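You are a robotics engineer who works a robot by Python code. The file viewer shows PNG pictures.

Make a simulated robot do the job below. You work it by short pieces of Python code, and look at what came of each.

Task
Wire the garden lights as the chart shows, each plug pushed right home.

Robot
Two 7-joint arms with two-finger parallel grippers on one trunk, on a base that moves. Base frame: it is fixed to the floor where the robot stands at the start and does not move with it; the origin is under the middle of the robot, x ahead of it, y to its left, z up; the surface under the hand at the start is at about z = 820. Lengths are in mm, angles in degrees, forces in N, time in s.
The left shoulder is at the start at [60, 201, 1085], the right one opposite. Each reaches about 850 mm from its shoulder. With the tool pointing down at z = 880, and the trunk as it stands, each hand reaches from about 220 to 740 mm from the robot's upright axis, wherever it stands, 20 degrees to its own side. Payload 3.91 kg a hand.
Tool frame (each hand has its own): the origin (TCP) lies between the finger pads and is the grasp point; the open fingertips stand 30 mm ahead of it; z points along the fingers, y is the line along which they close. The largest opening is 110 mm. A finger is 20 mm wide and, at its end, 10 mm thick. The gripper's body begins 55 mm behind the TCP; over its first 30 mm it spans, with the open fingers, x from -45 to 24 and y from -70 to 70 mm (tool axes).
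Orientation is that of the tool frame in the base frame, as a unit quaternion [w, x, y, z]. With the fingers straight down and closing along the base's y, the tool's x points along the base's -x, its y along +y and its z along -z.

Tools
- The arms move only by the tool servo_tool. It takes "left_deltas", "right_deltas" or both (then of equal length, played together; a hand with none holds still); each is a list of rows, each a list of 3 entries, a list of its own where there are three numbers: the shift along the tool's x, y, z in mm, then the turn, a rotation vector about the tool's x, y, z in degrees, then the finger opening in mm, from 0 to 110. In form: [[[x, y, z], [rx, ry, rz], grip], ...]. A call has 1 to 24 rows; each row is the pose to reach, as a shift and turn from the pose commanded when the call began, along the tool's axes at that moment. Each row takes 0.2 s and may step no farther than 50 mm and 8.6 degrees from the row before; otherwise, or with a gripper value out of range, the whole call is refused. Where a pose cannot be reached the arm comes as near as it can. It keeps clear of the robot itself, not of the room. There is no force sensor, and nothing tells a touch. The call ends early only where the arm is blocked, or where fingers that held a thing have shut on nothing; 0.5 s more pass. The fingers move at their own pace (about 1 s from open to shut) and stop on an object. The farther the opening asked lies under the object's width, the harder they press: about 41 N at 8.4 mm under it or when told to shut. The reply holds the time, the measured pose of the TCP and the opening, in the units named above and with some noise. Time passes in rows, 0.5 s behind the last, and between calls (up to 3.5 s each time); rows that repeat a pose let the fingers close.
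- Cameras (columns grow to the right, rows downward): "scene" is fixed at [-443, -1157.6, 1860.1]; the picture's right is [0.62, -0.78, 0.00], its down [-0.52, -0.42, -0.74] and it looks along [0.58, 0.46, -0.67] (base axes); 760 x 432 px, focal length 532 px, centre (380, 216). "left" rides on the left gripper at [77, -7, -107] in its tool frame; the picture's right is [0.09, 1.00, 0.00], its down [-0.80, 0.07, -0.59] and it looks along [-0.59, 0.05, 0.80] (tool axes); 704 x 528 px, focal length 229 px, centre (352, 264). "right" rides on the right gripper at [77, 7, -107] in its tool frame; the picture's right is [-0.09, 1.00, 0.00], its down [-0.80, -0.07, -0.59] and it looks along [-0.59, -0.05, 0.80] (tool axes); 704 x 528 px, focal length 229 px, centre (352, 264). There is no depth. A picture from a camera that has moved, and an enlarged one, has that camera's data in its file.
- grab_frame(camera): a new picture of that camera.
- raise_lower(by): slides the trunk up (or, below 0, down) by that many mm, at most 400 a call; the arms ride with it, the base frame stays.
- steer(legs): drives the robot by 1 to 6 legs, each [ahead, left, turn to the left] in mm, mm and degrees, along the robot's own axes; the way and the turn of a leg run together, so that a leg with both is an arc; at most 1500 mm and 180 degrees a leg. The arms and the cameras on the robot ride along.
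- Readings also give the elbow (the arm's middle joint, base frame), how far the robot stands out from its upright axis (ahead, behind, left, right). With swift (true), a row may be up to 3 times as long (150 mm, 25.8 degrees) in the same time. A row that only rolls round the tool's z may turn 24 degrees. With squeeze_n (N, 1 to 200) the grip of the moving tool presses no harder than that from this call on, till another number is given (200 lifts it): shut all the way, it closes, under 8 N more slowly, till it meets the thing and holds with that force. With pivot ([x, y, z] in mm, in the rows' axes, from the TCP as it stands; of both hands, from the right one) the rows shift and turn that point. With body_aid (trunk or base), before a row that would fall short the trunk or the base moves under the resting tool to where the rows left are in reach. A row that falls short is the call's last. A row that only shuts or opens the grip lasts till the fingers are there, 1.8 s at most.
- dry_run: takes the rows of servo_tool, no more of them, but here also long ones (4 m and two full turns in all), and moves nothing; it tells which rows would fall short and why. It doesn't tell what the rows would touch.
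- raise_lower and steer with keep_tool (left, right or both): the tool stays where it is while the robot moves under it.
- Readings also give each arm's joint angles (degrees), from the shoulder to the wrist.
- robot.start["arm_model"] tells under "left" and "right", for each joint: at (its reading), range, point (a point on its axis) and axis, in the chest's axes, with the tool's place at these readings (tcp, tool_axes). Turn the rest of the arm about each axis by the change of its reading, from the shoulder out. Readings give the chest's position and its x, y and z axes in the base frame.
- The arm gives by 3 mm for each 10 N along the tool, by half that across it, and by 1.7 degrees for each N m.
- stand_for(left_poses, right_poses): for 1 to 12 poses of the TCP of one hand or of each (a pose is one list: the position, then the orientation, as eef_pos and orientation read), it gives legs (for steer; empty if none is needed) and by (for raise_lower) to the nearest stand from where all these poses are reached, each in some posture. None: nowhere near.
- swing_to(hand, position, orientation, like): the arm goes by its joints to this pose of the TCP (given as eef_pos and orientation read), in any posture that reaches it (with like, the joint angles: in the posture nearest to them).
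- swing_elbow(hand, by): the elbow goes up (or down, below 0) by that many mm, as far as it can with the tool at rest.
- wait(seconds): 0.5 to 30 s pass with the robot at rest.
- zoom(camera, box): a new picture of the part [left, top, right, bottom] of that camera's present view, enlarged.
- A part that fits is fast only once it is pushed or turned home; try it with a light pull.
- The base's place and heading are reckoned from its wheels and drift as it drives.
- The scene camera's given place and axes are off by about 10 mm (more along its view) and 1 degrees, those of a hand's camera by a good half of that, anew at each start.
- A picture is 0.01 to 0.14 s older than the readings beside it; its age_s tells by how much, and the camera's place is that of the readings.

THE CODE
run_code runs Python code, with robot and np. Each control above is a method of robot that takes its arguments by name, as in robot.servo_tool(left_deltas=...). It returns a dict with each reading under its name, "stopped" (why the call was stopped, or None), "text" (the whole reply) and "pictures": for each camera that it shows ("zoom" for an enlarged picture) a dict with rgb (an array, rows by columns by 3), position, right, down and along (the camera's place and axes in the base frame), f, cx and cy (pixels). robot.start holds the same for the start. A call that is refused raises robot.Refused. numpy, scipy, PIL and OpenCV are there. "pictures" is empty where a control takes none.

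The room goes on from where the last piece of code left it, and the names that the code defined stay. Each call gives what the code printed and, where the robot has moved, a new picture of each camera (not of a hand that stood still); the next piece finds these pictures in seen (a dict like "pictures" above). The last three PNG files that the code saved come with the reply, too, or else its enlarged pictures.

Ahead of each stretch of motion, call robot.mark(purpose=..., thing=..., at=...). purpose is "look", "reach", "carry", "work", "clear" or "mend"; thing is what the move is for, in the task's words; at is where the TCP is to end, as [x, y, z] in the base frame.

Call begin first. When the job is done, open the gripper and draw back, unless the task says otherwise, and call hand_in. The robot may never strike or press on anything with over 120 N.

Request:
begin()

```text
The code runs in /workdir/runs/start0.
clock: 0.0
left_eef_pos: [370.6, -69.0, 1168.1]
left_orientation: [0.0, 0.0, 1.0, 0.0]
left_gripper_width: 110.2
left_joint angles: [-48.6, 31.6, 0.2, 79.1, -13.2, 84.8, 51.7]
left_elbow: [176.6, 175.7, 1402.9]
right_eef_pos: [66.0, -484.9, 1151.3]
right_orientation: [0.0, 0.0, 1.0, 0.001]
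right_gripper_width: 110.1
right_joint angles: [57.8, -25.9, -16.8, 106.0, -12.8, 79.5, -74.0]
right_elbow: [-17.4, -189.2, 1414.7]
trunk travel left (down, up): [-529.0, 61.0]
robot x, y, heading: [-0.2, 0.1, -0.0]
stands out: [423.0, 287.0, 298.0, 555.0]
chest position: [0.9, -0.4, 1085.4]
chest axes: [[1.0, 0.0, -0.0007], [0.0, 1.0, 0.0009], [0.0007, -0.0009, 1.0]]
at 0 s; pictures: scene, right, left
```

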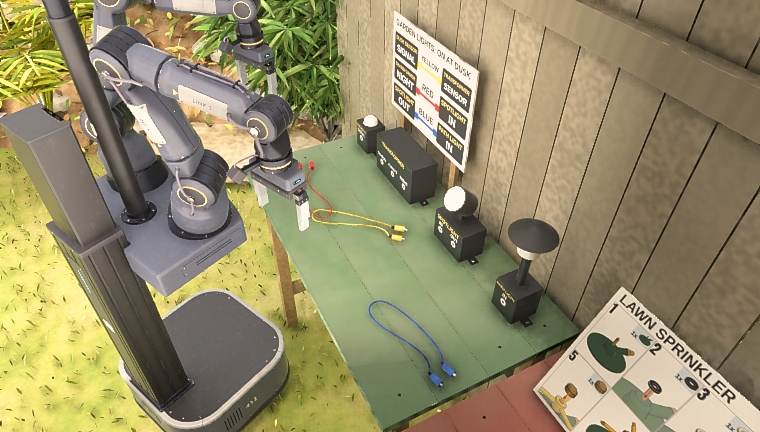

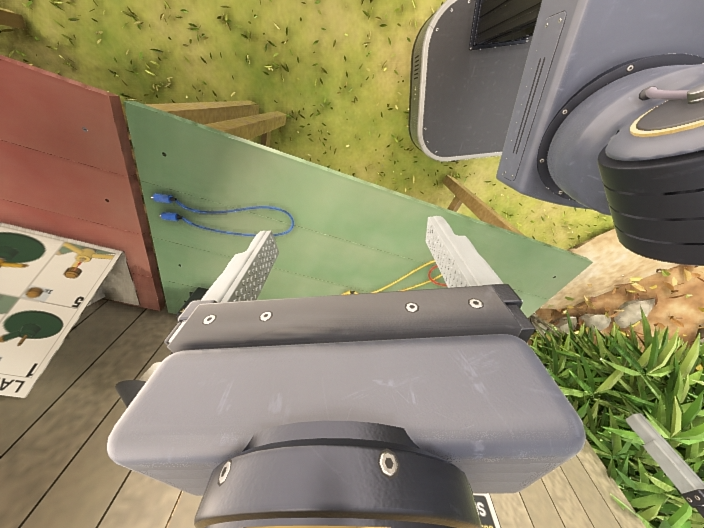

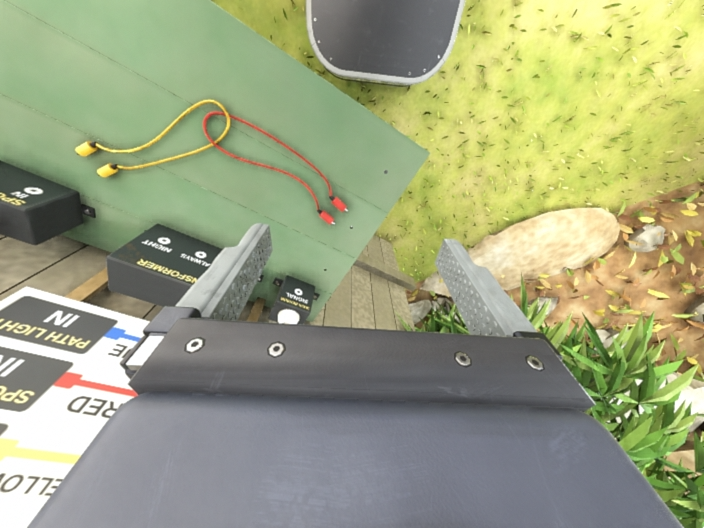

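```python
print(robot.start.keys())
print(robot.start['text'])
print(robot.start['arm_model'])
from PIL import Image
def save(p,name):
    Image.fromarray(p['rgb']).save(name)
r=robot.zoom(camera='scene',box=[380,0,500,180]); save(r['pictures']['zoom'],'a.png'); print({k:v for k,v in r['pictures']['zoom'].items() if k!='rgb'}, r['pictures']['zoom']['rgb'].shape)
r=robot.zoom(camera='scene',box=[345,105,455,215]); save(r['pictures']['zoom'],'b.png')
r=robot.zoom(camera='scene',box=[420,175,570,335]); save(r['pictures']['zoom'],'c.png')
```

```text
dict_keys(['stopped', 'text', 'clock', 'left_eef_pos', 'left_orientation', 'left_gripper_width', 'left_joint angles', 'left_elbow', 'right_eef_pos', 'right_orientation', 'right_gripper_width', 'right_joint angles', 'right_elbow', 'trunk travel left (down, up)', 'robot x, y, heading', 'stands out', 'chest position', 'chest axes', 'pictures', 'arm_model'])
clock: 0.0
left_eef_pos: [370.6, -69.0, 1168.1]
left_orientation: [0.0, 0.0, 1.0, 0.0]
left_gripper_width: 110.2
left_joint angles: [-48.6, 31.6, 0.2, 79.1, -13.2, 84.8, 51.7]
left_elbow: [176.6, 175.7, 1402.9]
right_eef_pos: [66.0, -484.9, 1151.3]
right_orientation: [0.0, 0.0, 1.0, 0.001]
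right_gripper_width: 110.1
right_joint angles: [57.8, -25.9, -16.8, 106.0, -12.8, 79.5, -74.0]
right_elbow: [-17.4, -189.2, 1414.7]
trunk travel left (down, up): [-529.0, 61.0]
robot x, y, heading: [-0.2, 0.1, -0.0]
stands out: [423.0, 287.0, 298.0, 555.0]
chest position: [0.9, -0.4, 1085.4]
chest axes: [[1.0, 0.0, -0.0007], [0.0, 1.0, 0.0009], [0.0007, -0.0009, 1.0]]
{'left': {'at': [-48.55, 31.6, 0.16, 79.05, -13.22, 84.79, 51.69], 'range': [[-129.0, 129.0], [-84.0, 118.0], [-147.0, 147.0], [2.0, 152.0], [-164.0, 164.0], [-115.0, 115.0], [-172.0, 172.0]], 'point': [[59.4, 147.1, -151.1], [59.3, 202.4, 0.1], [94.4, 194.7, 94.9], [176.3, 176.7, 316.1], [237.9, 98.7, 307.3], [368.9, -67.1, 288.4], [369.0, -67.2, 218.4]], 'axis': [[-0.0006, 0.3438, 0.9391], [0.7497, 0.6216, -0.227], [-0.3462, 0.076, -0.9351], [0.7513, 0.6195, -0.2278], [-0.6175, 0.7815, 0.089], [0.7847, 0.6199, 0.0], [-0.0011, 0.0014, 1.0]], 'slides': [False, False, False, False, False, False, False], 'tcp': [369.2, -67.4, 83.4], 'tool_axes': [[-1.0, -0.0001, -0.0011], [-0.0001, 1.0, -0.0014], [0.0011, -0.0014, -1.0]]}, 'right': {'at': [57.78, -25.85, -16.8, 106.02, -12.81, 79.5, -74.02], 'range': [[-129.0, 129.0], [-84.0, 118.0], [-147.0, 147.0], [2.0, 152.0], [-164.0, 164.0], [-115.0, 115.0], [-172.0, 172.0]], 'point': [[59.4, -145.4, -150.8], [59.3, -200.4, 0.4], [35.6, -196.5, 99.0], [-19.5, -187.3, 328.9], [7.5, -281.7, 310.8], [65.0, -482.3, 272.3], [65.0, -482.3, 202.3]], 'axis': [[0.0006, 0.342, -0.9397], [0.8459, 0.501, 0.1829], [-0.2332, 0.0389, 0.9717], [0.9484, 0.2298, 0.2184], [0.2708, -0.9454, -0.1812], [0.9614, 0.2753, 0.0003], [0.0006, -0.0009, -1.0]], 'slides': [False, False, False, False, False, False, False], 'tcp': [65.1, -482.4, 67.3], 'tool_axes': [[-1.0, 0.0, -0.0006], [0.0, 1.0, -0.0009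], [0.0006, -0.0009, -1.0]]}}
{'position': array([ -443. , -1157.6,  1860.1]), 'right': array([ 0.6249, -0.7807,  0.    ]), 'down': array([-0.523 , -0.4186, -0.7424]), 'along': array([ 0.5796,  0.4639, -0.67  ]), 'f': 1276.6, 'cx': 236.0, 'cy': 518.4, 'age_s': 0.023} (432, 760, 3)
at 0 s; pictures: a.png, b.png, c.png
```

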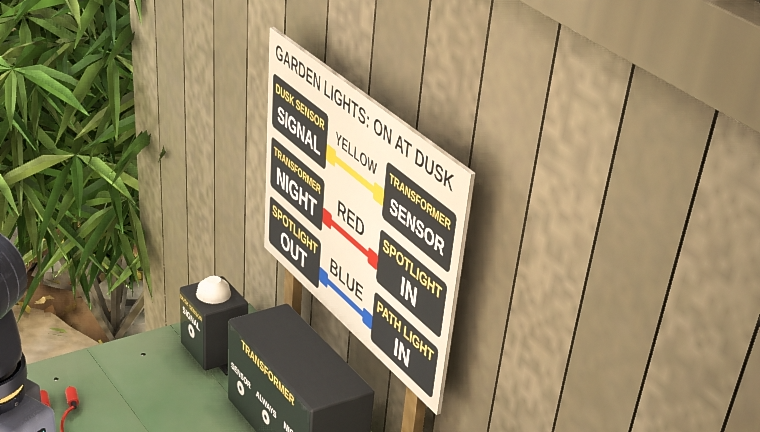

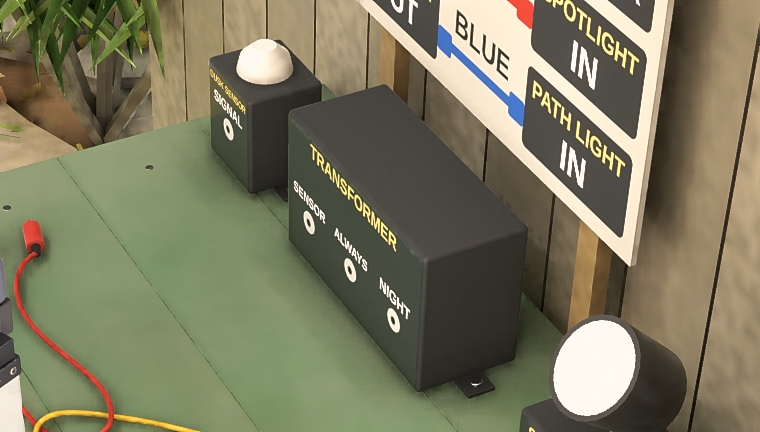

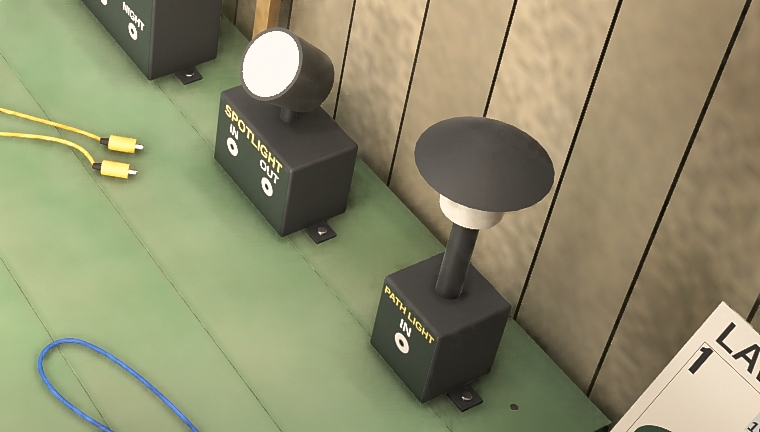

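```python
Z={}
def zm(cam,box,name=None):
    r=robot.zoom(camera=cam,box=box); p=r['pictures']['zoom']
    if name: save(p,name+'.png'); Z[name]=p
    return p
def ray(p,u,v):
    d=np.array(p['along'])+np.array(p['right'])*(u-p['cx'])/p['f']+np.array(p['down'])*(v-p['cy'])/p['f']
    return np.array(p['position'],float),d/np.linalg.norm(d)
def onz(p,u,v,z):
    o,d=ray(p,u,v); return o+d*(z-o[2])/d[2]
def proj(p,X):
    d=np.array(X,float)-np.array(p['position']); w=d@np.array(p['along'])
    return np.array([p['cx']+p['f']*(d@np.array(p['right']))/w,p['cy']+p['f']*(d@np.array(p['down']))/w])
def tri(obs):
    A=np.zeros((3,3));b=np.zeros(3)
    R=[ray(*o) for o in obs]
    for o,d in R:
        M=np.eye(3)-np.outer(d,d);A+=M;b+=M@o
    X=np.linalg.solve(A,b)
    return X,[float(np.linalg.norm(np.cross(X-o,d))) for o,d in R]
np.set_printoptions(precision=2,suppress=True)
zm('scene',[290,150,420,250],'s_leads')
zm('left',[60,80,370,250],'l_leads')
zm('scene',[360,290,480,400],'s_blue')
```

```text
at 0 s; pictures: s_leads.png, l_leads.png, s_blue.png
```

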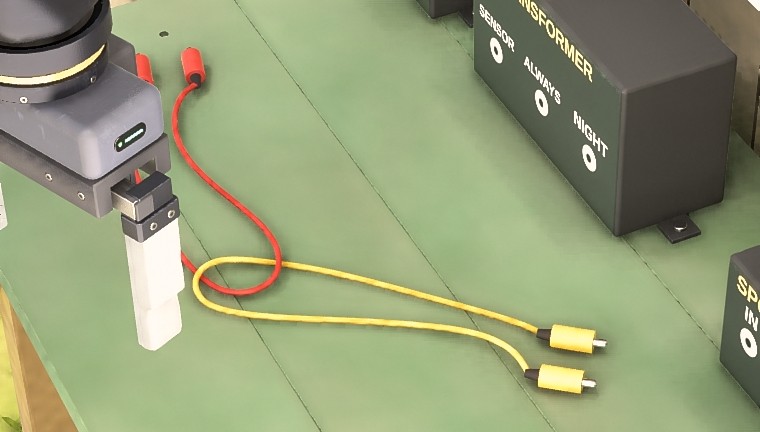

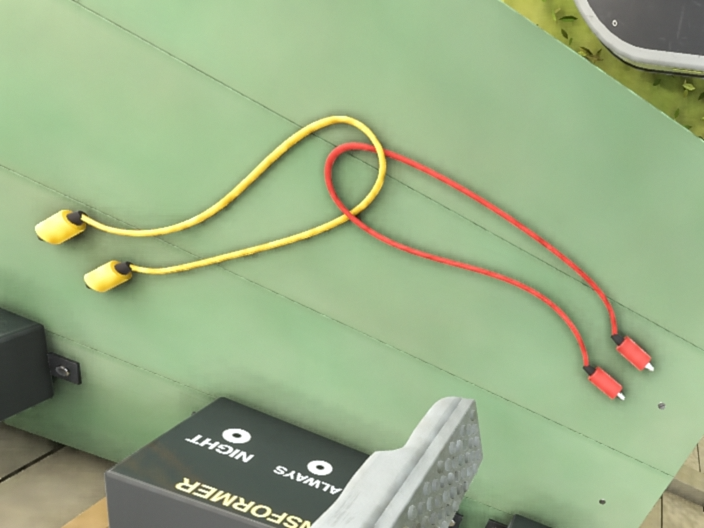

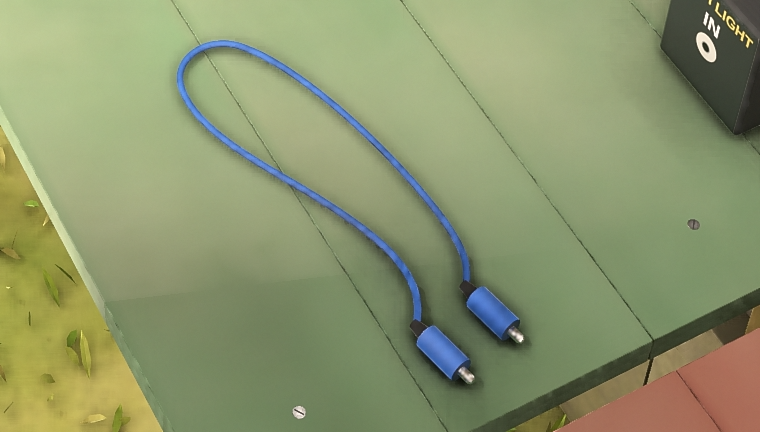

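```python
zm('scene',[305,200,345,230],'s_x')
zm('left',[185,90,255,160],'l_x')
zm('scene',[385,220,415,245],'s_y')
```

```text
at 0 s; pictures: s_x.png, l_x.png, s_y.png
```

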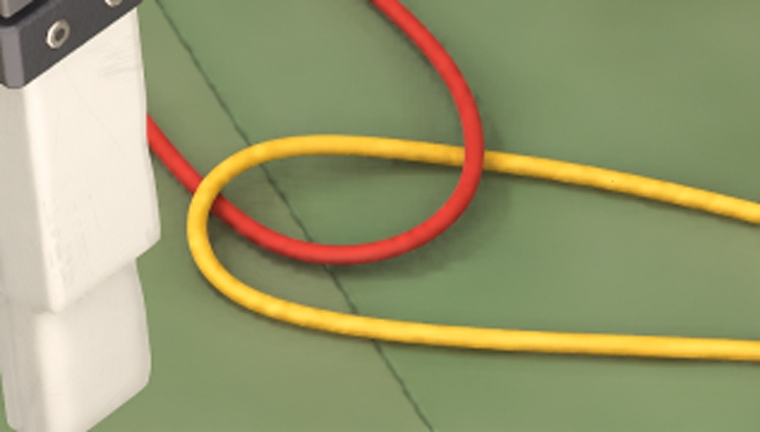

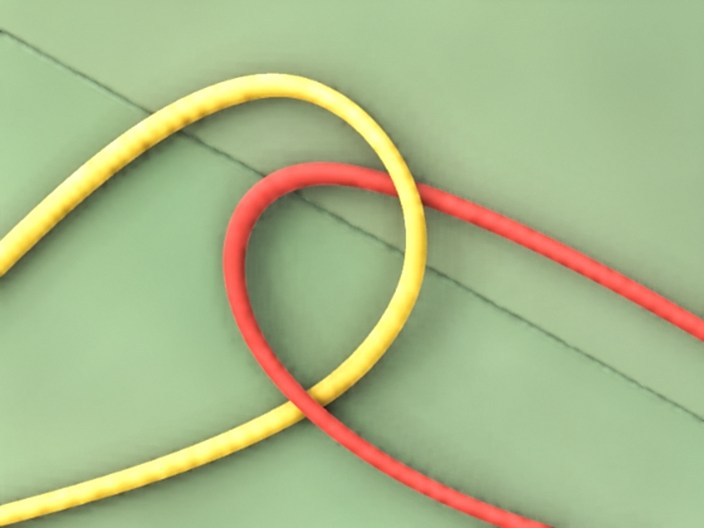

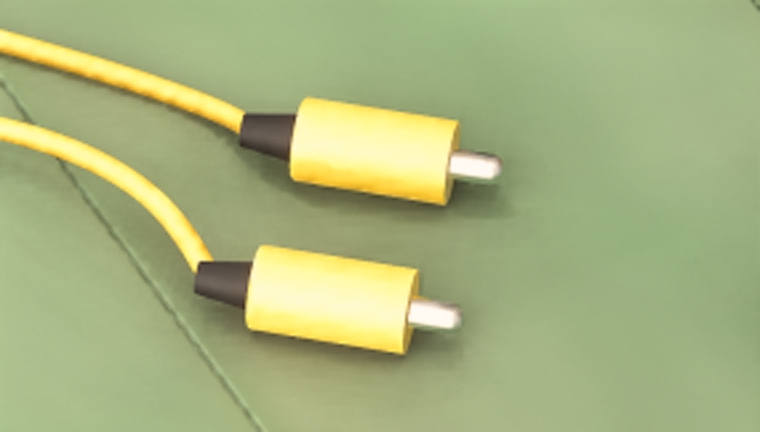

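```python
S=robot.start['pictures']
for k in S: print(k,{a:b for a,b in S[k].items() if a!='rgb'})
zt=820
def show(lbl,obs):
    X,e=tri(obs); print(lbl,X,np.round(e,1))
    return X
sl=Z['s_leads'];ll=Z['l_leads']
show('night',[(sl,589,157),(ll,237,436)])
show('always',[(sl,542,102),(ll,319,467)])
show('cross1',[(sl,279,263),(ll,350,216)])
show('cross2',[(sl,198,276),(ll,382,153)])
show('y1 rear',[(sl,538,333),(ll,130,268)])
show('y2 rear',[(sl,526,373),(ll,81,217)])
show('red rear',[(sl,196,83),(ll,586,367)])
show('screw',[(sl,163,34),(ll,661,405)])
for n,(u,v) in dict(c1=(385,428),c2=(582,331),c3=(350,137),c4=(280,245)).items(): print(n,onz(S['scene'],u,v,zt))
for n,(u,v) in dict(c1=(429,152),c2=(212,0),c3=(320,310)).items(): print(n,onz(S['left'],u,v,zt))
for n,(u,v) in dict(c1=(122,98),c2=(594,262),c3=(167,312)).items(): print(n,onz(S['right'],u,v,zt))
import cv2
def ortho(p,z,x0,x1,y0,y1,s=1.0):
    # image up = +x, left = +y
    W=int((y1-y0)*s);H=int((x1-x0)*s)
    yy=y1-(np.arange(W)+.5)/s; xx=x1-(np.arange(H)+.5)/s
    X,Y=np.meshgrid(xx,yy,indexing='ij')
    P=np.stack([X,Y,np.full_like(X,z)],-1)-np.array(p['position'])
    w=P@np.array(p['along']); w[w<1]=np.nan
    u=p['cx']+p['f']*(P@np.array(p['right']))/w; v=p['cy']+p['f']*(P@np.array(p['down']))/w
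    return cv2.remap(p['rgb'],np.nan_to_num(u,nan=-9).astype(np.float32)-.5,np.nan_to_num(v,nan=-9).astype(np.float32)-.5,cv2.INTER_LINEAR)
p=zm('scene',[240,100,600,432]);
im=ortho(p,820,-300,800,-1100,200,0.8).copy()
for x in range(-300,801,100):
    r=int((800-x)*.8); cv2.line(im,(0,r),(im.shape[1],r),(255,255,255),1); cv2.putText(im,str(x),(2,r-2),0,.4,(255,255,0),1)
for y in range(-1100,201,100):
    c=int((200-y)*.8); cv2.line(im,(c,0),(c,im.shape[0]),(255,255,255),1); cv2.putText(im,str(y),(c+2,12),0,.4,(255,255,0),1)
Image.fromarray(im).save('o.png')
```

```text
scene {'position': array([ -443. , -1157.6,  1860.1]), 'right': array([ 0.62, -0.78,  0.  ]), 'down': array([-0.52, -0.42, -0.74]), 'along': array([ 0.58,  0.46, -0.67]), 'f': 531.9, 'cx': 380.0, 'cy': 216.0, 'age_s': 0.023}
right {'position': array([ -10.5, -478. , 1257.5]), 'right': array([0.09, 1.  , 0.  ]), 'down': array([ 0.8 , -0.07,  0.59]), 'along': array([ 0.59, -0.05, -0.81]), 'f': 228.6, 'cx': 352.0, 'cy': 264.0, 'age_s': 0.05}
left {'position': array([ 293. ,  -76. , 1273.9]), 'right': array([-0.09,  1.  ,  0.  ]), 'down': array([0.8 , 0.07, 0.6 ]), 'along': array([ 0.59,  0.05, -0.8 ]), 'f': 228.6, 'cx': 352.0, 'cy': 264.0, 'age_s': 0.03}
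night [ 567.6  -439.55  864.37] [2. 2.]
always [ 596.57 -376.03  864.07] [1.8 1.8]
cross1 [ 384.65 -312.72  820.92] [0.2 0.2]
cross2 [ 340.35 -278.56  820.62] [0.2 0.2]
y1 rear [ 436.87 -496.97  826.81] [1.7 1.7]
y2 rear [ 401.22 -514.57  827.67] [1.4 1.4]
red rear [ 493.3  -128.91  823.2 ] [0.2 0.2]
screw [530.61 -56.38 814.24] [0.2 0.2]
c1 [ -37.02 -845.62  820.  ]
c2 [  438.47 -1061.28   820.  ]
c3 [712.86 -98.23 820.  ]
c4 [ 191.77 -297.01  820.  ]
c1 [364.    71.12 820.  ]
c2 [ 208.93 -270.04  820.  ]
c3 [ 802.11 -123.27  820.  ]
c1 [ -38.69 -831.88  820.  ]
c2 [355.66  65.38 820.  ]
c3 [  431.01 -1037.31   820.  ]
at 0 s; pictures: o.png
```

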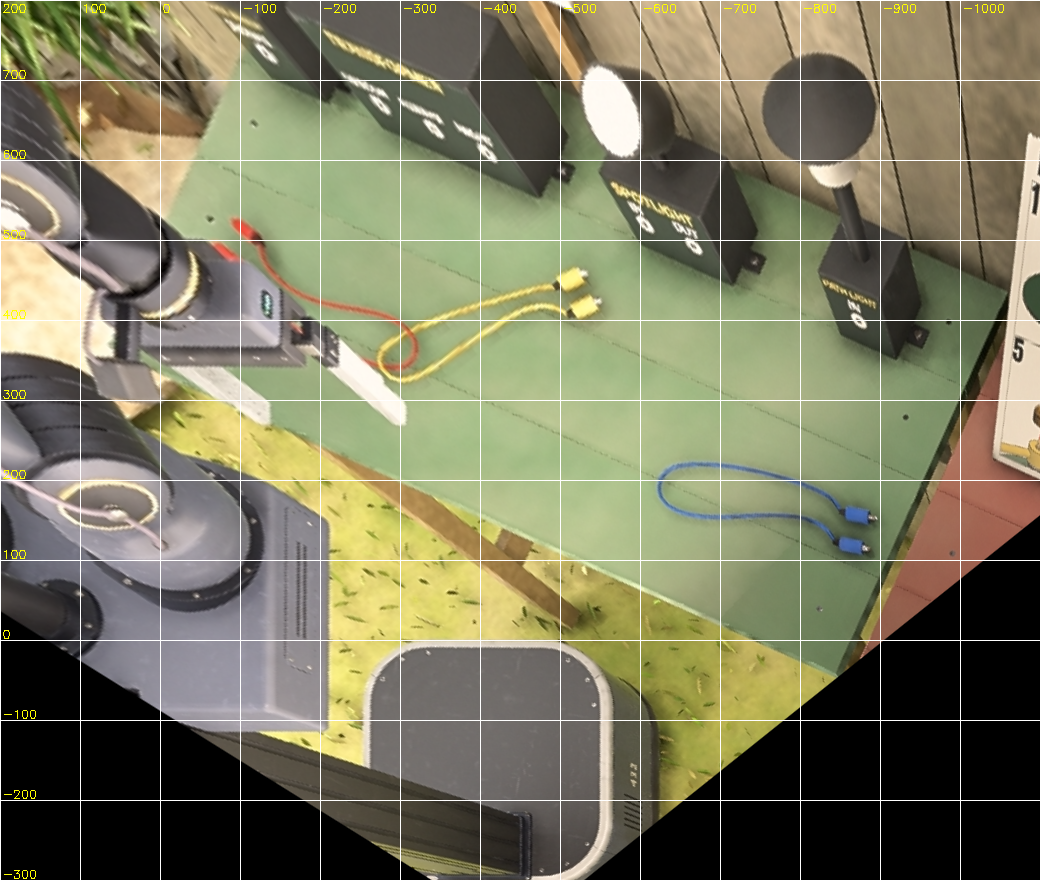

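```python
zm('scene',[350,110,430,195],'s_s1')
zm('scene',[425,180,500,270],'s_s2')
zm('scene',[480,215,570,330],'s_s3')
```

```text
at 0 s; pictures: s_s1.png, s_s2.png, s_s3.png
```

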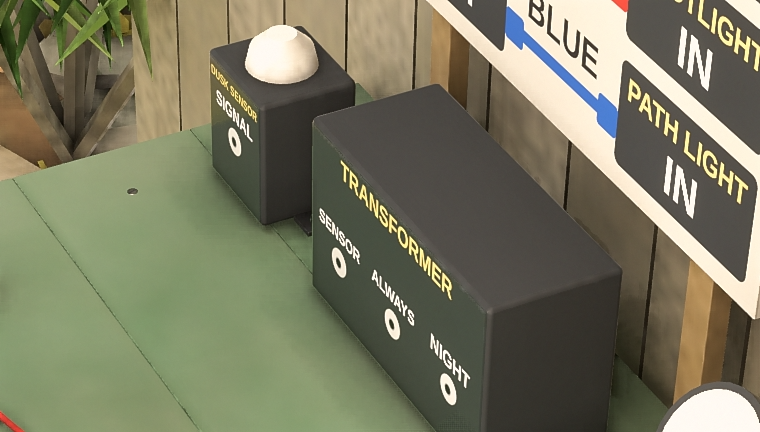

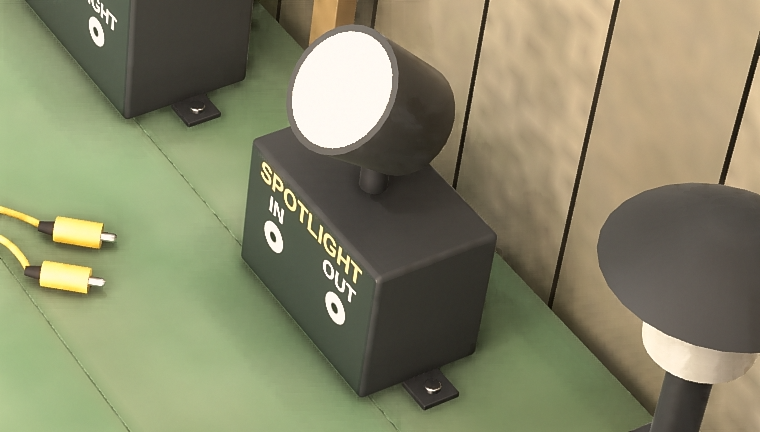

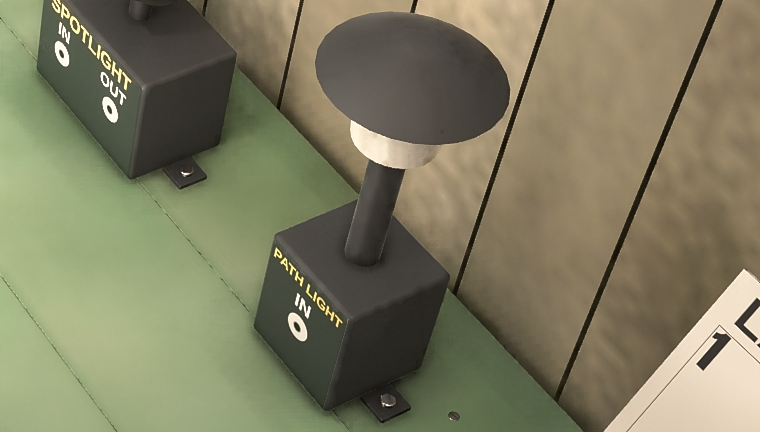

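```python
zm('scene',[215,120,330,240],'s_hand')
zm('right',[200,200,300,310],'r_f1')
zm('right',[140,180,200,235],'r_blue')
```

```text
at 0 s; pictures: s_hand.png, r_f1.png, r_blue.png
```

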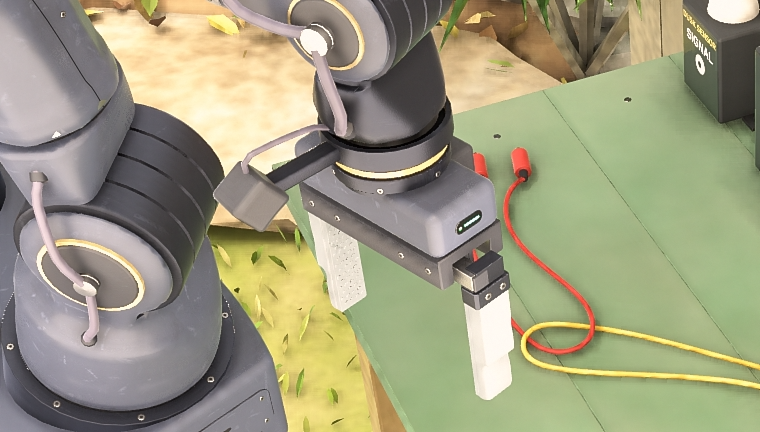

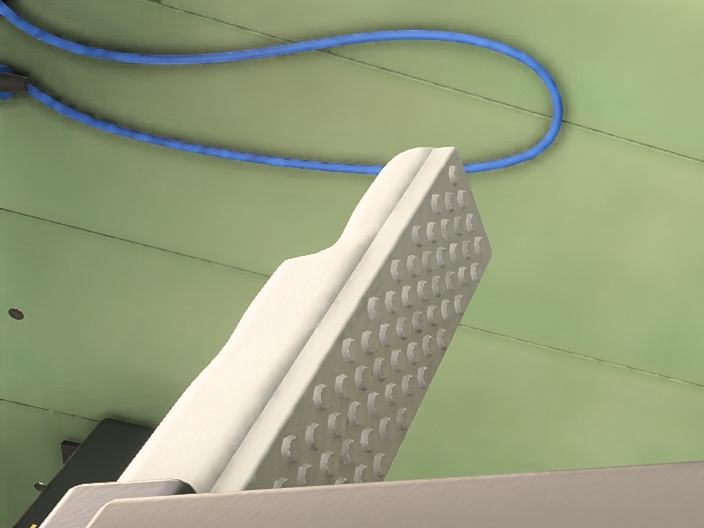

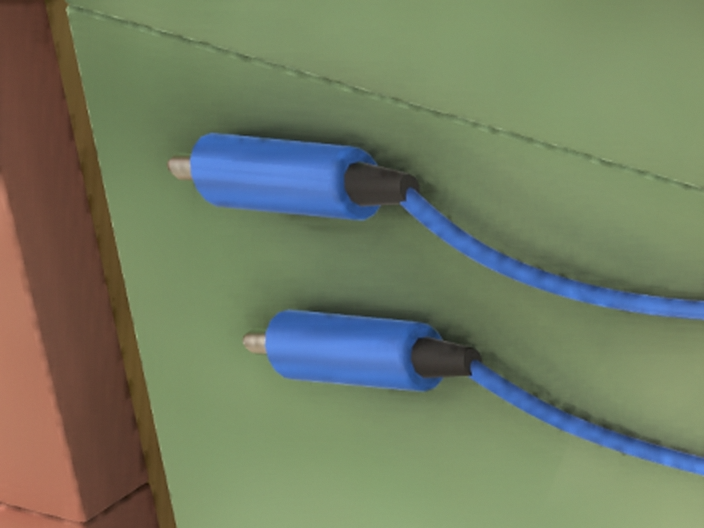

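```python
from scipy.spatial.transform import Rotation as Rot, Slerp
from scipy.optimize import least_squares
YAW=-23.8
def Rz(d): return Rot.from_euler('z',d,degrees=True).as_matrix()
def T(X): return Rz(-YAW)@np.array(X,float)
def B(X): return Rz(YAW)@np.array(X,float)
def ona(p,u,v,a):
    o,d=ray(p,u,v); o=T(o); d=T(d); return o+d*(a-o[0])/d[0]
s1,s2,s3=Z['s_s1'],Z['s_s2'],Z['s_s3']
zt=818
for n,(p,u,v) in dict(ds_l=(s1,213,170),ds_r=(s1,264,226),tr_l=(s1,313,286),tr_r=(s2,129,119),sp_l=(s2,241,259),sp_r=(s2,363,397),pl_l=(s3,254,328),pl_r=(s3,328,411)).items(): print(n,T(onz(p,u,v,zt)))
for n,(p,u,v) in dict(signal=(s1,235,142),sensor=(s1,339,263),always=(s1,392,325),night=(s1,449,389),sin=(s2,273,237),sout=(s2,335,308),pin=(s3,297,327),trtop=(s1,488,309),sptop=(s2,379,281),pltop=(s3,349,305)).items(): print(n,ona(p,u,v,696))
sy=Z['s_y']; sb=Z['s_blue']; rb=Z['r_blue']
def plug(n,p,r,t,z=827):
    r=onz(p,*r,z);t=onz(p,*t,z);d=t-r
    print(n,'c',(r+t)/2,'T',T((r+t)/2),'len',np.linalg.norm(d).round(1),'dir',np.degrees(np.arctan2(d[1],d[0])).round(1))
plug('Y1',sy,(242,130),(502,168));plug('Y2',sy,(197,277),(461,318))
plug('Y1 body',sy,(300,140),(450,161));plug('Y1 dia',sy,(382,108),(372,194))
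plug('B1',sb,(464,284),(522,342));plug('B2',sb,(413,323),(473,382))
plug('B1',rb,(474,360),(243,341));plug('B2',rb,(410,190),(168,166))
plug('R1',ll,(586,367),(624,399));plug('R2',ll,(615,337),(654,370))
def Rtool(yaw,tilt):
    t=np.radians(tilt)
    z=np.array([np.sin(t),0,-np.cos(t)]);y=np.array([0,1,0.]);x=np.cross(y,z)
    return Rz(yaw)@np.stack([x,y,z],1)
def quat(R):
    q=Rot.from_matrix(R).as_quat(); return [q[3],q[0],q[1],q[2]]
def qR(q): return Rot.from_quat([q[1],q[2],q[3],q[0]]).as_matrix()
```

```text
ds_l [698.   153.17 818.  ]
ds_r [699.66  79.04 818.  ]
tr_l [698.12   5.5  818.  ]
tr_r [ 698.82 -211.34  818.  ]
sp_l [ 694.39 -350.69  818.  ]
sp_r [ 696.21 -475.92  818.  ]
pl_l [ 692.91 -624.72  818.  ]
pl_r [ 694.57 -700.77  818.  ]
signal [696.   112.62 865.19]
sensor [696.   -34.23 862.76]
always [ 696.   -103.18  861.37]
night [ 696.   -173.26  861.89]
sin [ 696.   -377.54  857.7 ]
sout [ 696.   -441.55  857.4 ]
pin [ 696.   -657.82  853.83]
trtop [ 696.   -212.29  946.93]
sptop [ 696.   -475.46  907.88]
pltop [ 696.   -693.75  914.54]
Y1 c [ 444.57 -517.72  827.  ] T [ 615.69 -294.29  827.  ] len 46.7 dir -63.4
Y2 c [ 410.03 -534.52  827.  ] T [ 590.86 -323.6   827.  ] len 46.7 dir -63.9
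Y1 body c [ 444.62 -518.4   827.  ] T [ 616.  -294.9  827. ] len 26.9 dir -62.9
Y1 dia c [ 444.79 -518.74  827.  ] T [ 616.3  -295.13  827.  ] len 22.2 dir -147.5
B1 c [ 151.9  -874.67  827.  ] T [ 491.95 -738.99  827.  ] len 46.7 dir -103.1
B2 c [ 114.03 -866.7   827.  ] T [ 454.09 -746.98  827.  ] len 47.1 dir -101.4
B1 c [ 153.73 -860.45  827.  ] T [ 487.88 -725.24  827.  ] len 46.9 dir -100.4
B2 c [ 116.86 -853.58  827.  ] T [ 451.38 -733.83  827.  ] len 46.4 dir -101.2
R1 c [ 505.98 -110.39  827.  ] T [507.5  103.18 827.  ] len 46.3 dir 51.0
R2 c [474.91 -84.65 827.  ] T [468.68 114.2  827.  ] len 46.0 dir 52.8
at 0 s; pictures: none, as the robot has not moved
```

```python
TILT=28
def tcp_for(c,yaw,tilt=TILT,dz=27.5):
    R=Rtool(yaw,tilt); return np.array(c)-R[:,2]*dz,R
PL=dict(Y1=([444.6,-517.7,827],-63.4),Y2=([410,-534.5,827],-63.9),R1=([506,-110.4,827],51),R2=([475,-84.6,827],52.8),B1=([153,-867,827],-102),B2=([115,-860,827],-101))
SO=dict(signal=112,sensor=-34,night=-174,sin=-378,sout=-442,pin=-658)
poses={}
for k,(c,y) in PL.items(): poses[k]=tcp_for(c,y)
for k,b in SO.items(): poses[k]=tcp_for(B([696-13,b,863]),YAW)
def pl(k): return [float(x) for x in list(poses[k][0])+quat(poses[k][1])]
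print(robot.stand_for(right_poses=[pl(k) for k in poses])['text'])
print(robot.stand_for(left_poses=[pl(k) for k in poses])['text'])
AM=robot.start['arm_model']
def fk(side,q):
    m=AM[side];R=np.eye(3);t=np.zeros(3);pts=[]
    for i in range(7):
        p=np.array(m['point'][i]);ax=np.array(m['axis'][i]);ax=ax/np.linalg.norm(ax)
        pts.append(R@p+t)
        Ri=Rot.from_rotvec(ax*np.radians(q[i]-m['at'][i])).as_matrix()
        t=t+R@(p-Ri@p);R=R@Ri
    return R@np.array(m['tcp'])+t,R@np.array(m['tool_axes']).T,pts
def ik(side,P,R,base=(0,0,0),h=1085.4,q0=None):
    m=AM[side];Rb=Rz(base[2]);o=np.array([base[0],base[1],h])
    Pc=Rb.T@(P-o);Rc=Rb.T@R
    q0=np.array(m['at'] if q0 is None else q0);rg=np.array(m['range'])
    def f(q):
        p,r,_=fk(side,q)
        return np.r_[p-Pc,300*Rot.from_matrix(r@Rc.T).as_rotvec(),0.02*(q-q0)]
    s=least_squares(f,np.clip(q0,rg[:,0]+1,rg[:,1]-1),bounds=(rg[:,0],rg[:,1]))
    p,r,pts=fk(side,s.x)
    return s.x,np.linalg.norm(s.fun[:6]),Rb@pts[3]+o,np.linalg.norm(pts[5]-pts[1])
for base in [(0,0,0),tuple(B([0,-150,0])[:2])+(0,),tuple(B([0,-290,0])[:2])+(YAW,),tuple(B([0,-80,0])[:2])+(YAW,)]:
    print('base',np.round(base))
    for side in ['right','left']:
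        for k in poses:
            q,e,el,d=ik(side,*poses[k],base)
            print(side,k,np.round(q),round(e,1),np.round(el),round(d))
```

```text
legs: [[75.0, -150.0, 0.0], [0.0, 0.0, 15.0]]
by: 0.0
legs: [[0.0, -450.0, 0.0], [0.0, 0.0, -30.0]]
by: 0.0
base [0 0 0]
right Y1 [ -2.  50. -51. 103.  41.   6.  -3.] 0.0 [ 319. -265. 1292.] 405
right Y2 [ 28.  36. -13. 107.  86. -19. -67.] 0.0 [ 233. -382. 1311.] 388
right R1 [  6.  47.   4. 108.  -0.   8. -57.] 0.0 [ 305. -302. 1294.] 382
right R2 [  1.  46.   4. 114.   2.   3. -57.] 0.0 [ 304. -286. 1303.] 355
right B1 [ 63.  53. -35.  56.  18.  31.  18.] 0.0 [ 183. -495. 1197.] 574
right B2 [ 66.  50. -33.  61.  22.  28.   9.] 0.0 [ 164. -497. 1209.] 560
right signal [-31.  68. -45.  75.  10.  26.  28.] 0.0 [ 328.  -92. 1261.] 516
right sensor [-20.  55. -43.  91.  21.  14.   1.] 0.0 [ 320. -179. 1300.] 457
right night [  3.  43. -31.  95.  19.  10. -19.] 0.0 [ 288. -298. 1315.] 439
right sin [ 44.  38.  -8.  82.  14.  21. -41.] 0.0 [ 209. -427. 1287.] 491
right sout [ 53.  40.  -4.  73.  16.  27. -47.] 0.0 [ 192. -453. 1268.] 522
right pin [ 72.  72.   5.   2.  11.  68. -53.] 12.1 [ 160. -523. 1082.] 650
left Y1 [-59. 112.   4.   2. -13.  51.  -2.] 52.2 [ 221.  -94. 1061.] 650
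left Y2 [-62. 112.   3.   2. -13.  51.   1.] 51.6 [ 205. -102. 1061.] 650
left R1 [-56.  82. -25.  64. -19.  57. 110.] 0.0 [ 244.  -44. 1225.] 551
left R2 [-61.  79. -28.  75. -16.  51. 112.] 0.0 [ 222.  -46. 1248.] 515
left B1 [-83. 115.  16.   2.  -8.  36. -22.] 287.2 [  98. -132. 1055.] 650
left B2 [-85. 115.  15.   2.  -9.  36. -18.] 277.2 [  85. -133. 1055.] 650
left signal [-31.  83.  -2.  41. -27.  41.  22.] 0.0 [ 345.   53. 1185.] 609
left sensor [-44. 102.  -5.   7. -21.  59.  26.] 0.1 [ 297.  -38. 1097.] 649
left night [-54. 108.  -6.   2. -22.  58.  37.] 54.2 [ 248.  -78. 1079.] 650
left sin [-66. 110.  -5.   2. -24.  52.  49.] 164.0 [ 189. -109. 1074.] 650
left sout [-69. 111.  -4.   2. -25.  49.  52.] 204.0 [ 173. -115. 1073.] 650
left pin [-76. 112.  19.   2. -49.  42.  60.] 353.1 [ 133. -127. 1069.] 650
base [ -61. -137.    0.]
right Y1 [-27.  66. -61. 102.  37.  15.  26.] 0.0 [ 273. -252. 1265.] 409
right Y2 [-25.  62. -60. 109.  44.   9.  15.] 0.0 [ 267. -273. 1281.] 380
right R1 [-17.  60.  -4.  89.   3.  14. -41.] 0.0 [ 279. -314. 1274.] 464
right R2 [-22.  60.  -5.  93.   6.  10. -41.] 0.0 [ 270. -294. 1283.] 446
right B1 [ 34.  46. -52.  90.  33.  16.  13.] 0.0 [ 201. -547. 1258.] 461
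right B2 [ 40.  42. -47.  95.  37.  11.   2.] 0.0 [ 171. -559. 1274.] 441
right signal [-28.  81. -31.  41. -11.  48.  52.] 0.0 [ 293. -206. 1188.] 609
right sensor [-31.  68. -44.  74.  10.  26.  29.] 0.0 [ 267. -228. 1260.] 518
right night [-21.  56. -44.  90.  21.  15.   2.] 0.0 [ 260. -308. 1298.] 460
right sin [ 14.  39. -25.  94.  16.  11. -24.] 0.0 [ 207. -477. 1313.] 444
right sout [ 28.  37. -17.  90.  14.  14. -31.] 0.0 [ 180. -520. 1305.] 459
right pin [ 60.  45.  -2.  61.  17.  36. -52.] 0.0 [ 118. -614. 1239.] 561
left Y1 [-45.  97.  11.  29. -22.  44.  -8.] 0.0 [ 236. -171. 1131.] 629
left Y2 [-48.  95.  11.  34. -25.  41.  -3.] 0.0 [ 224. -180. 1144.] 622
left R1 [-46.  75. -32.  76. -21.  43.  99.] 0.0 [ 225. -125. 1250.] 513
left R2 [-50.  72. -36.  86. -18.  37.  99.] 0.0 [ 206. -131. 1266.] 477
left B1 [-77. 114.  15.   2.  -7.  44. -28.] 172.4 [  68. -264. 1057.] 650
left B2 [-80. 115.  14.   2.  -6.  44. -24.] 159.6 [  54. -267. 1058.] 650
left signal [-16.  77.   3.  43. -26.  39.   6.] 0.0 [ 315.    5. 1188.] 604
left sensor [-31.  83.  -2.  41. -27.  41.  21.] 0.0 [ 286.  -82. 1186.] 609
left night [-43.  99.  -5.  14. -22.  56.  27.] 0.1 [ 241. -168. 1116.] 645
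left sin [-58. 109.  -6.   2. -23.  57.  40.] 80.3 [ 171. -226. 1078.] 650
left sout [-61. 109.  -6.   2. -23.  55.  44.] 114.1 [ 152. -236. 1076.] 650
left pin [-72. 112.  -3.   2. -26.  47.  55.] 247.4 [  98. -257. 1072.] 650
base [-117. -265.  -24.]
right Y1 [129. -84. 131.  68.  10.  40.  68.] 4.0 [ 144. -344. 1208.] 541
right Y2 [125. -84. 125.  77.  20.  36.  60.] 0.0 [ 133. -326. 1213.] 510
right R1 [-46. 103.   1.  13.  -1.  54. -29.] 0.1 [ 165. -335. 1093.] 646
right R2 [-49.  97.   3.  27.  -4.  46. -27.] 0.0 [ 160. -331. 1132.] 632
right B1 [ 22.  45.   3.  97. 102. -44. -60.] 0.0 [  -7. -713. 1281.] 433
right B2 [ 21.  41.  -2. 104.  97. -39. -56.] 0.0 [ -20. -705. 1298.] 399
right signal [123. -84. 147.  44.   5.  39.  45.] 175.7 [ 125. -314. 1216.] 604
right sensor [129. -84. 147.  45.   1.  40.  43.] 81.9 [ 144. -344. 1208.] 600
right night [129. -84. 131.  56.  26.  36.  22.] 29.6 [ 144. -344. 1208.] 574
right sin [-28.  66. -32.  72.   7.  23.   9.] 0.0 [ 143. -498. 1264.] 527
right sout [-21.  62. -30.  75.   8.  21.   1.] 0.0 [ 130. -542. 1272.] 517
right pin [ 10.  54. -14.  67.   3.  27. -23.] 0.0 [  57. -686. 1254.] 542
left Y1 [ -8.  63.   9.  81. -41.  20.   4.] 0.0 [ 299. -211. 1242.] 495
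left Y2 [-13.  63.   5.  85. -43.  17.  11.] 0.0 [ 281. -233. 1255.] 481
left R1 [-20.  60. -50.  97. -13.  21.  80.] 0.0 [ 255. -246. 1281.] 431
left R2 [-22.  58. -53. 104.  -9.  16.  77.] 0.0 [ 248. -248. 1288.] 399
left B1 [-50. 110.   8.   2.  -8.  57. -29.] 23.2 [  99. -432. 1062.] 650
left B2 [-53. 110.   7.   2.  -8.  57. -25.] 10.0 [  80. -436. 1063.] 650
left signal [ 24.  54.   7.  64. -24.  31. -10.] 0.0 [ 318.  -47. 1232.] 552
left sensor [  4.  54.  -4.  75. -31.  24.  15.] 0.0 [ 304. -135. 1264.] 518
left night [-15.  61. -11.  73. -33.  25.  34.] 0.0 [ 274. -232. 1267.] 522
left sin [-32.  78. -12.  49. -29.  41.  47.] 0.0 [ 218. -347. 1211.] 591
left sout [-35.  88. -11.  32. -27.  51.  47.] 0.0 [ 199. -379. 1165.] 625
left pin [-45. 106. -10.   2. -26.  59.  52.] 100.8 [ 127. -424. 1077.] 650
base [-32. -73. -24.]
right Y1 [-36.  73. -54.  85.  23.  22.  35.] 0.0 [ 239. -253. 1244.] 479
right Y2 [-35.  70. -54.  92.  29.  17.  26.] 0.0 [ 232. -263. 1257.] 452
right R1 [-27.  70.   5.  78.  -4.  23. -44.] 0.0 [ 238. -307. 1245.] 506
right R2 [-31.  68.   4.  84.  -3.  19. -44.] 0.0 [ 231. -291. 1259.] 483
right B1 [ 15.  60. -50.  69.  15.  28.  34.] 0.0 [ 146. -513. 1220.] 537
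right B2 [ 16.  56. -51.  76.  20.  23.  24.] 0.0 [ 132. -516. 1235.] 514
right signal [129. -84. 141.  49.   7.  38.  38.] 52.7 [ 229. -152. 1208.] 591
right sensor [129. -84. 121.  64.  46.  35.   4.] 20.5 [ 229. -152. 1208.] 551
right night [-28.  66. -32.  72.   7.  23.   9.] 0.0 [ 226. -310. 1265.] 526
right sin [ -0.  55. -20.  73.   5.  23. -16.] 0.0 [ 168. -452. 1268.] 524
right sout [ 10.  54. -14.  68.   3.  26. -22.] 0.0 [ 144. -490. 1256.] 540
right pin [ 35.  69.  -2.  22.   4.  55. -41.] 0.1 [  95. -577. 1136.] 638
left Y1 [-31.  83.   5.  50. -31.  33.  12.] 0.0 [ 306. -163. 1185.] 588
left Y2 [-35.  84.   4.  51. -31.  33.  16.] 0.0 [ 287. -177. 1188.] 587
left R1 [-43.  69. -44.  95. -11.  35. 103.] 0.0 [ 248. -151. 1276.] 441
left R2 [-48.  68. -48. 103.  -6.  30. 101.] 0.0 [ 226. -156. 1284.] 404
left B1 [-59. 112.  10.   2. -11.  42. -19.] 179.6 [ 132. -247. 1057.] 650
left B2 [-62. 113.   9.   2. -12.  42. -15.] 171.0 [ 117. -248. 1057.] 650
left signal [ -5.  57.  -8.  75. -33.  23.  25.] 0.0 [ 377.   12. 1269.] 515
left sensor [-22.  66. -13.  68. -32.  28.  40.] 0.0 [ 340.  -83. 1257.] 538
left night [-33.  79. -12.  48. -29.  42.  47.] 0.0 [ 301. -158. 1207.] 594
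left sin [-42. 105. -10.   2. -25.  62.  49.] 57.8 [ 232. -225. 1079.] 650
left sout [-45. 106.  -9.   2. -26.  59.  52.] 97.0 [ 214. -231. 1078.] 650
left pin [-53. 109.  -7.   2. -29.  49.  61.] 244.9 [ 166. -244. 1072.] 650
at 0 s; pictures: scene
```

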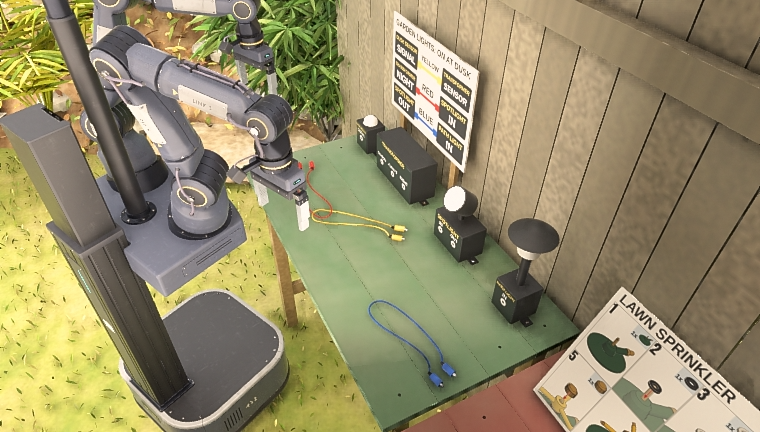

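```python
def zc(cam,u,v,k=6,name=None):
    W,H=(760,432) if cam=='scene' else (704,528)
    w,h=W/k,H/k
    l=min(max(u-w/2,0),W-w);t=min(max(v-h/2,0),H-h)
    r=robot.zoom(camera=cam,box=[float(l),float(t),float(l+w),float(t+h)]);p=r['pictures']['zoom']
    p['r']={a:b for a,b in r.items() if a!='pictures'};p['cam']=cam
    if name: save(p,name+'.png');Z[name]=p
    return p
p=zc('right',255,262,name='rf110a');p=zc('right',455,252,name='rf110b')
p=zc('left',250,255,name='lf110a');p=zc('left',462,272,name='lf110b')
print(p['r']); print({k:v for k,v in p.items() if k not in('rgb','r')})
for i in range(4):
    r=robot.grab_frame(camera='left'); print({k:v for k,v in r.items() if k not in('pictures','text')}, r['pictures']['left']['position'],list(r['pictures']['left']['along']))
```

```text
{'stopped': None, 'text': '6.00 times; it has an f, cx and cy of its own', '6.00 times; it has an f, cx and cy of its own': ''}
{'position': array([ 293. ,  -76. , 1273.9]), 'right': array([-0.09,  1.  ,  0.  ]), 'down': array([0.8 , 0.07, 0.6 ]), 'along': array([ 0.59,  0.05, -0.8 ]), 'f': 1370.6, 'cx': -307.6, 'cy': 216.0, 'age_s': 0.03, 'cam': 'left'}
{'stopped': None, 'taken': ''} [ 293.   -76.  1273.9] [np.float64(0.5932), np.float64(0.054), np.float64(-0.8032)]
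{'stopped': None, 'taken': ''} [ 293.   -76.  1273.9] [np.float64(0.5932), np.float64(0.054), np.float64(-0.8032)]
{'stopped': None, 'taken': ''} [ 293.   -76.  1273.9] [np.float64(0.5932), np.float64(0.054), np.float64(-0.8032)]
{'stopped': None, 'taken': ''} [ 293.   -76.  1273.9] [np.float64(0.5932), np.float64(0.054), np.float64(-0.8032)]
at 0 s; pictures: rf110b.png, lf110a.png, lf110b.png
```

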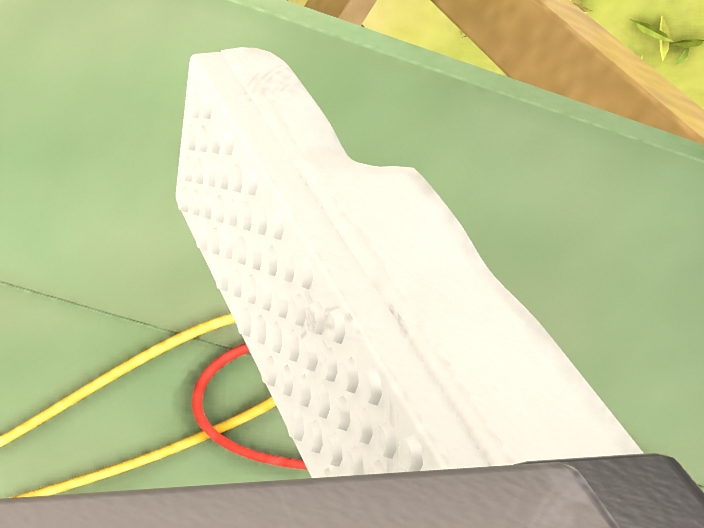

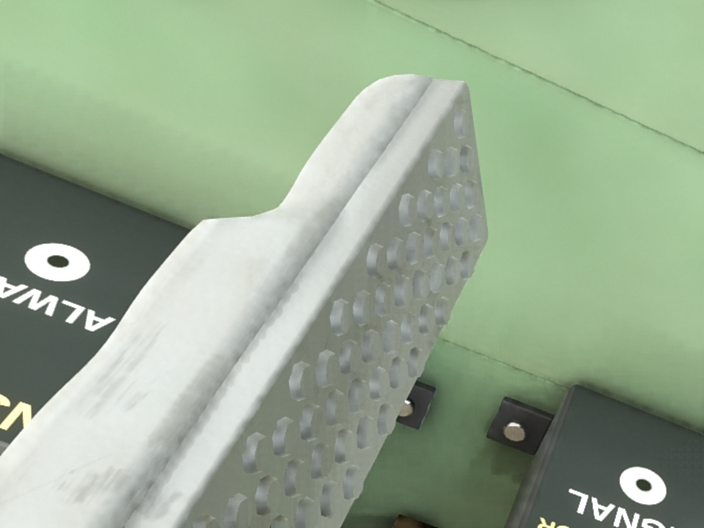

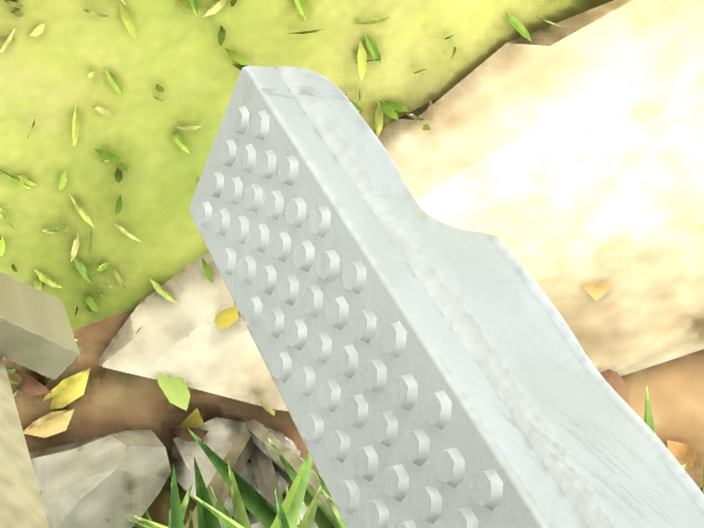

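```python
def camR(p): 
    M=np.stack([p['right'],p['down'],p['along']],1);U,_,Vt=np.linalg.svd(M);return U@Vt
NOM={}
for s in ['left','right']:
    R=qR(robot.start[s+'_orientation']);P=np.array(robot.start[s+'_eef_pos']);p=S[s]
    NOM[s]=(R.T@(p['position']-P),R.T@camR(p));print(s,NOM[s][0]);print(np.round(NOM[s][1],4).tolist())
FO=dict(left=[('lf110a',(10,-55.1,30),(468,81)),('lf110a',(-10,-55.1,30),(488,238)),('lf110b',(10,55.1,30),(243,65)),('lf110b',(-10,55.1,30),(189,211))],
 right=[('r_f1',(10,-55.05,30),(456,147)),('r_f1',(-10,-55.05,30),(493,256)),('rf110b',(10,55.05,30),(190,54)),('rf110b',(-10,55.05,30),(176,200))])
for s in FO:
    def f(x,pr=False):
        c=NOM[s][0]+x[:3];Rc=Rot.from_rotvec(np.radians(x[3:6])).as_matrix()@NOM[s][1];o=[]
        for n,X,uv in FO[s]:
            p=Z[n];d=Rc.T@(np.array(X)-c);o+=[p['cx']+p['f']*d[0]/d[2]-uv[0],p['cy']+p['f']*d[1]/d[2]-uv[1]]
        return np.r_[np.array(o)/3,x[:3]/4,x[3:]/.4]
    print(f(np.zeros(6))[:8]*3)
    r=least_squares(f,np.zeros(6));print(s,r.x,r.fun[:8]*3)
```

```text
left [  77.6   -7.  -105.8]
[[0.089, -0.8001, -0.5932], [0.996, 0.0708, 0.054], [-0.0012, -0.5956, 0.8032]]
right [  76.5     7.11 -106.19]
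[[-0.0878, -0.802, -0.5909], [0.9961, -0.0704, -0.0524], [0.0004, -0.5932, 0.8051]]
[-10.06 -45.43  -7.59 -42.86 -50.35 -50.32 -47.3  -48.38]
left [ 0.69 -2.9   8.32  0.21  0.03 -0.09] [-0.48 -2.42  1.82  3.11  0.71 -2.44 -2.31  1.76]
[-18.36  -6.14 -14.51   4.14  46.49  -6.59  38.2    7.89]
right [ 5.12  1.65 -9.13 -0.17 -0.05  0.29] [-0.78 -1.88  0.08  0.84  1.76 -1.48 -1.22  2.59]
at 0 s; pictures: none, as the robot has not moved
```

```python
tgt=B([0,-280,0])[:2];th=np.radians(YAW)
V=np.array([[np.sin(th)/th,-(1-np.cos(th))/th],[(1-np.cos(th))/th,np.sin(th)/th]])
leg=np.linalg.solve(V,tgt);print(leg)
robot.mark(purpose='reach',thing='yellow plug',at=[float(x) for x in poses['Y1'][0]])
r=robot.steer(legs=[[float(leg[0]),float(leg[1]),YAW]]);print(r['text']);LAST=r
```

```text
[ -58.15 -275.96]
clock: 2.3
left_eef_pos: [199.8, -472.0, 1167.5]
left_orientation: [-0.001, 0.205, 0.979, 0.001]
left_gripper_width: 110.2
left_joint angles: [-48.6, 31.6, 0.2, 79.0, -13.2, 84.9, 51.7]
left_elbow: [120.5, -167.1, 1401.4]
right_eef_pos: [-246.1, -730.8, 1150.9]
right_orientation: [-0.001, 0.203, 0.979, 0.002]
right_gripper_width: 110.1
right_joint angles: [57.8, -25.8, -16.8, 105.9, -12.8, 79.6, -74.0]
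right_elbow: [-205.6, -421.8, 1413.0]
trunk travel left (down, up): [-529.0, 61.0]
robot x, y, heading: [-112.3, -262.4, -23.5]
stands out: [423.0, 287.0, 298.0, 555.0]
chest position: [-110.1, -260.6, 1086.0]
chest axes: [[0.9168, -0.3994, -0.0006], [0.3994, 0.9168, 0.0012], [0.0001, -0.0014, 1.0]]
at 2 s; pictures: scene, right, left
```

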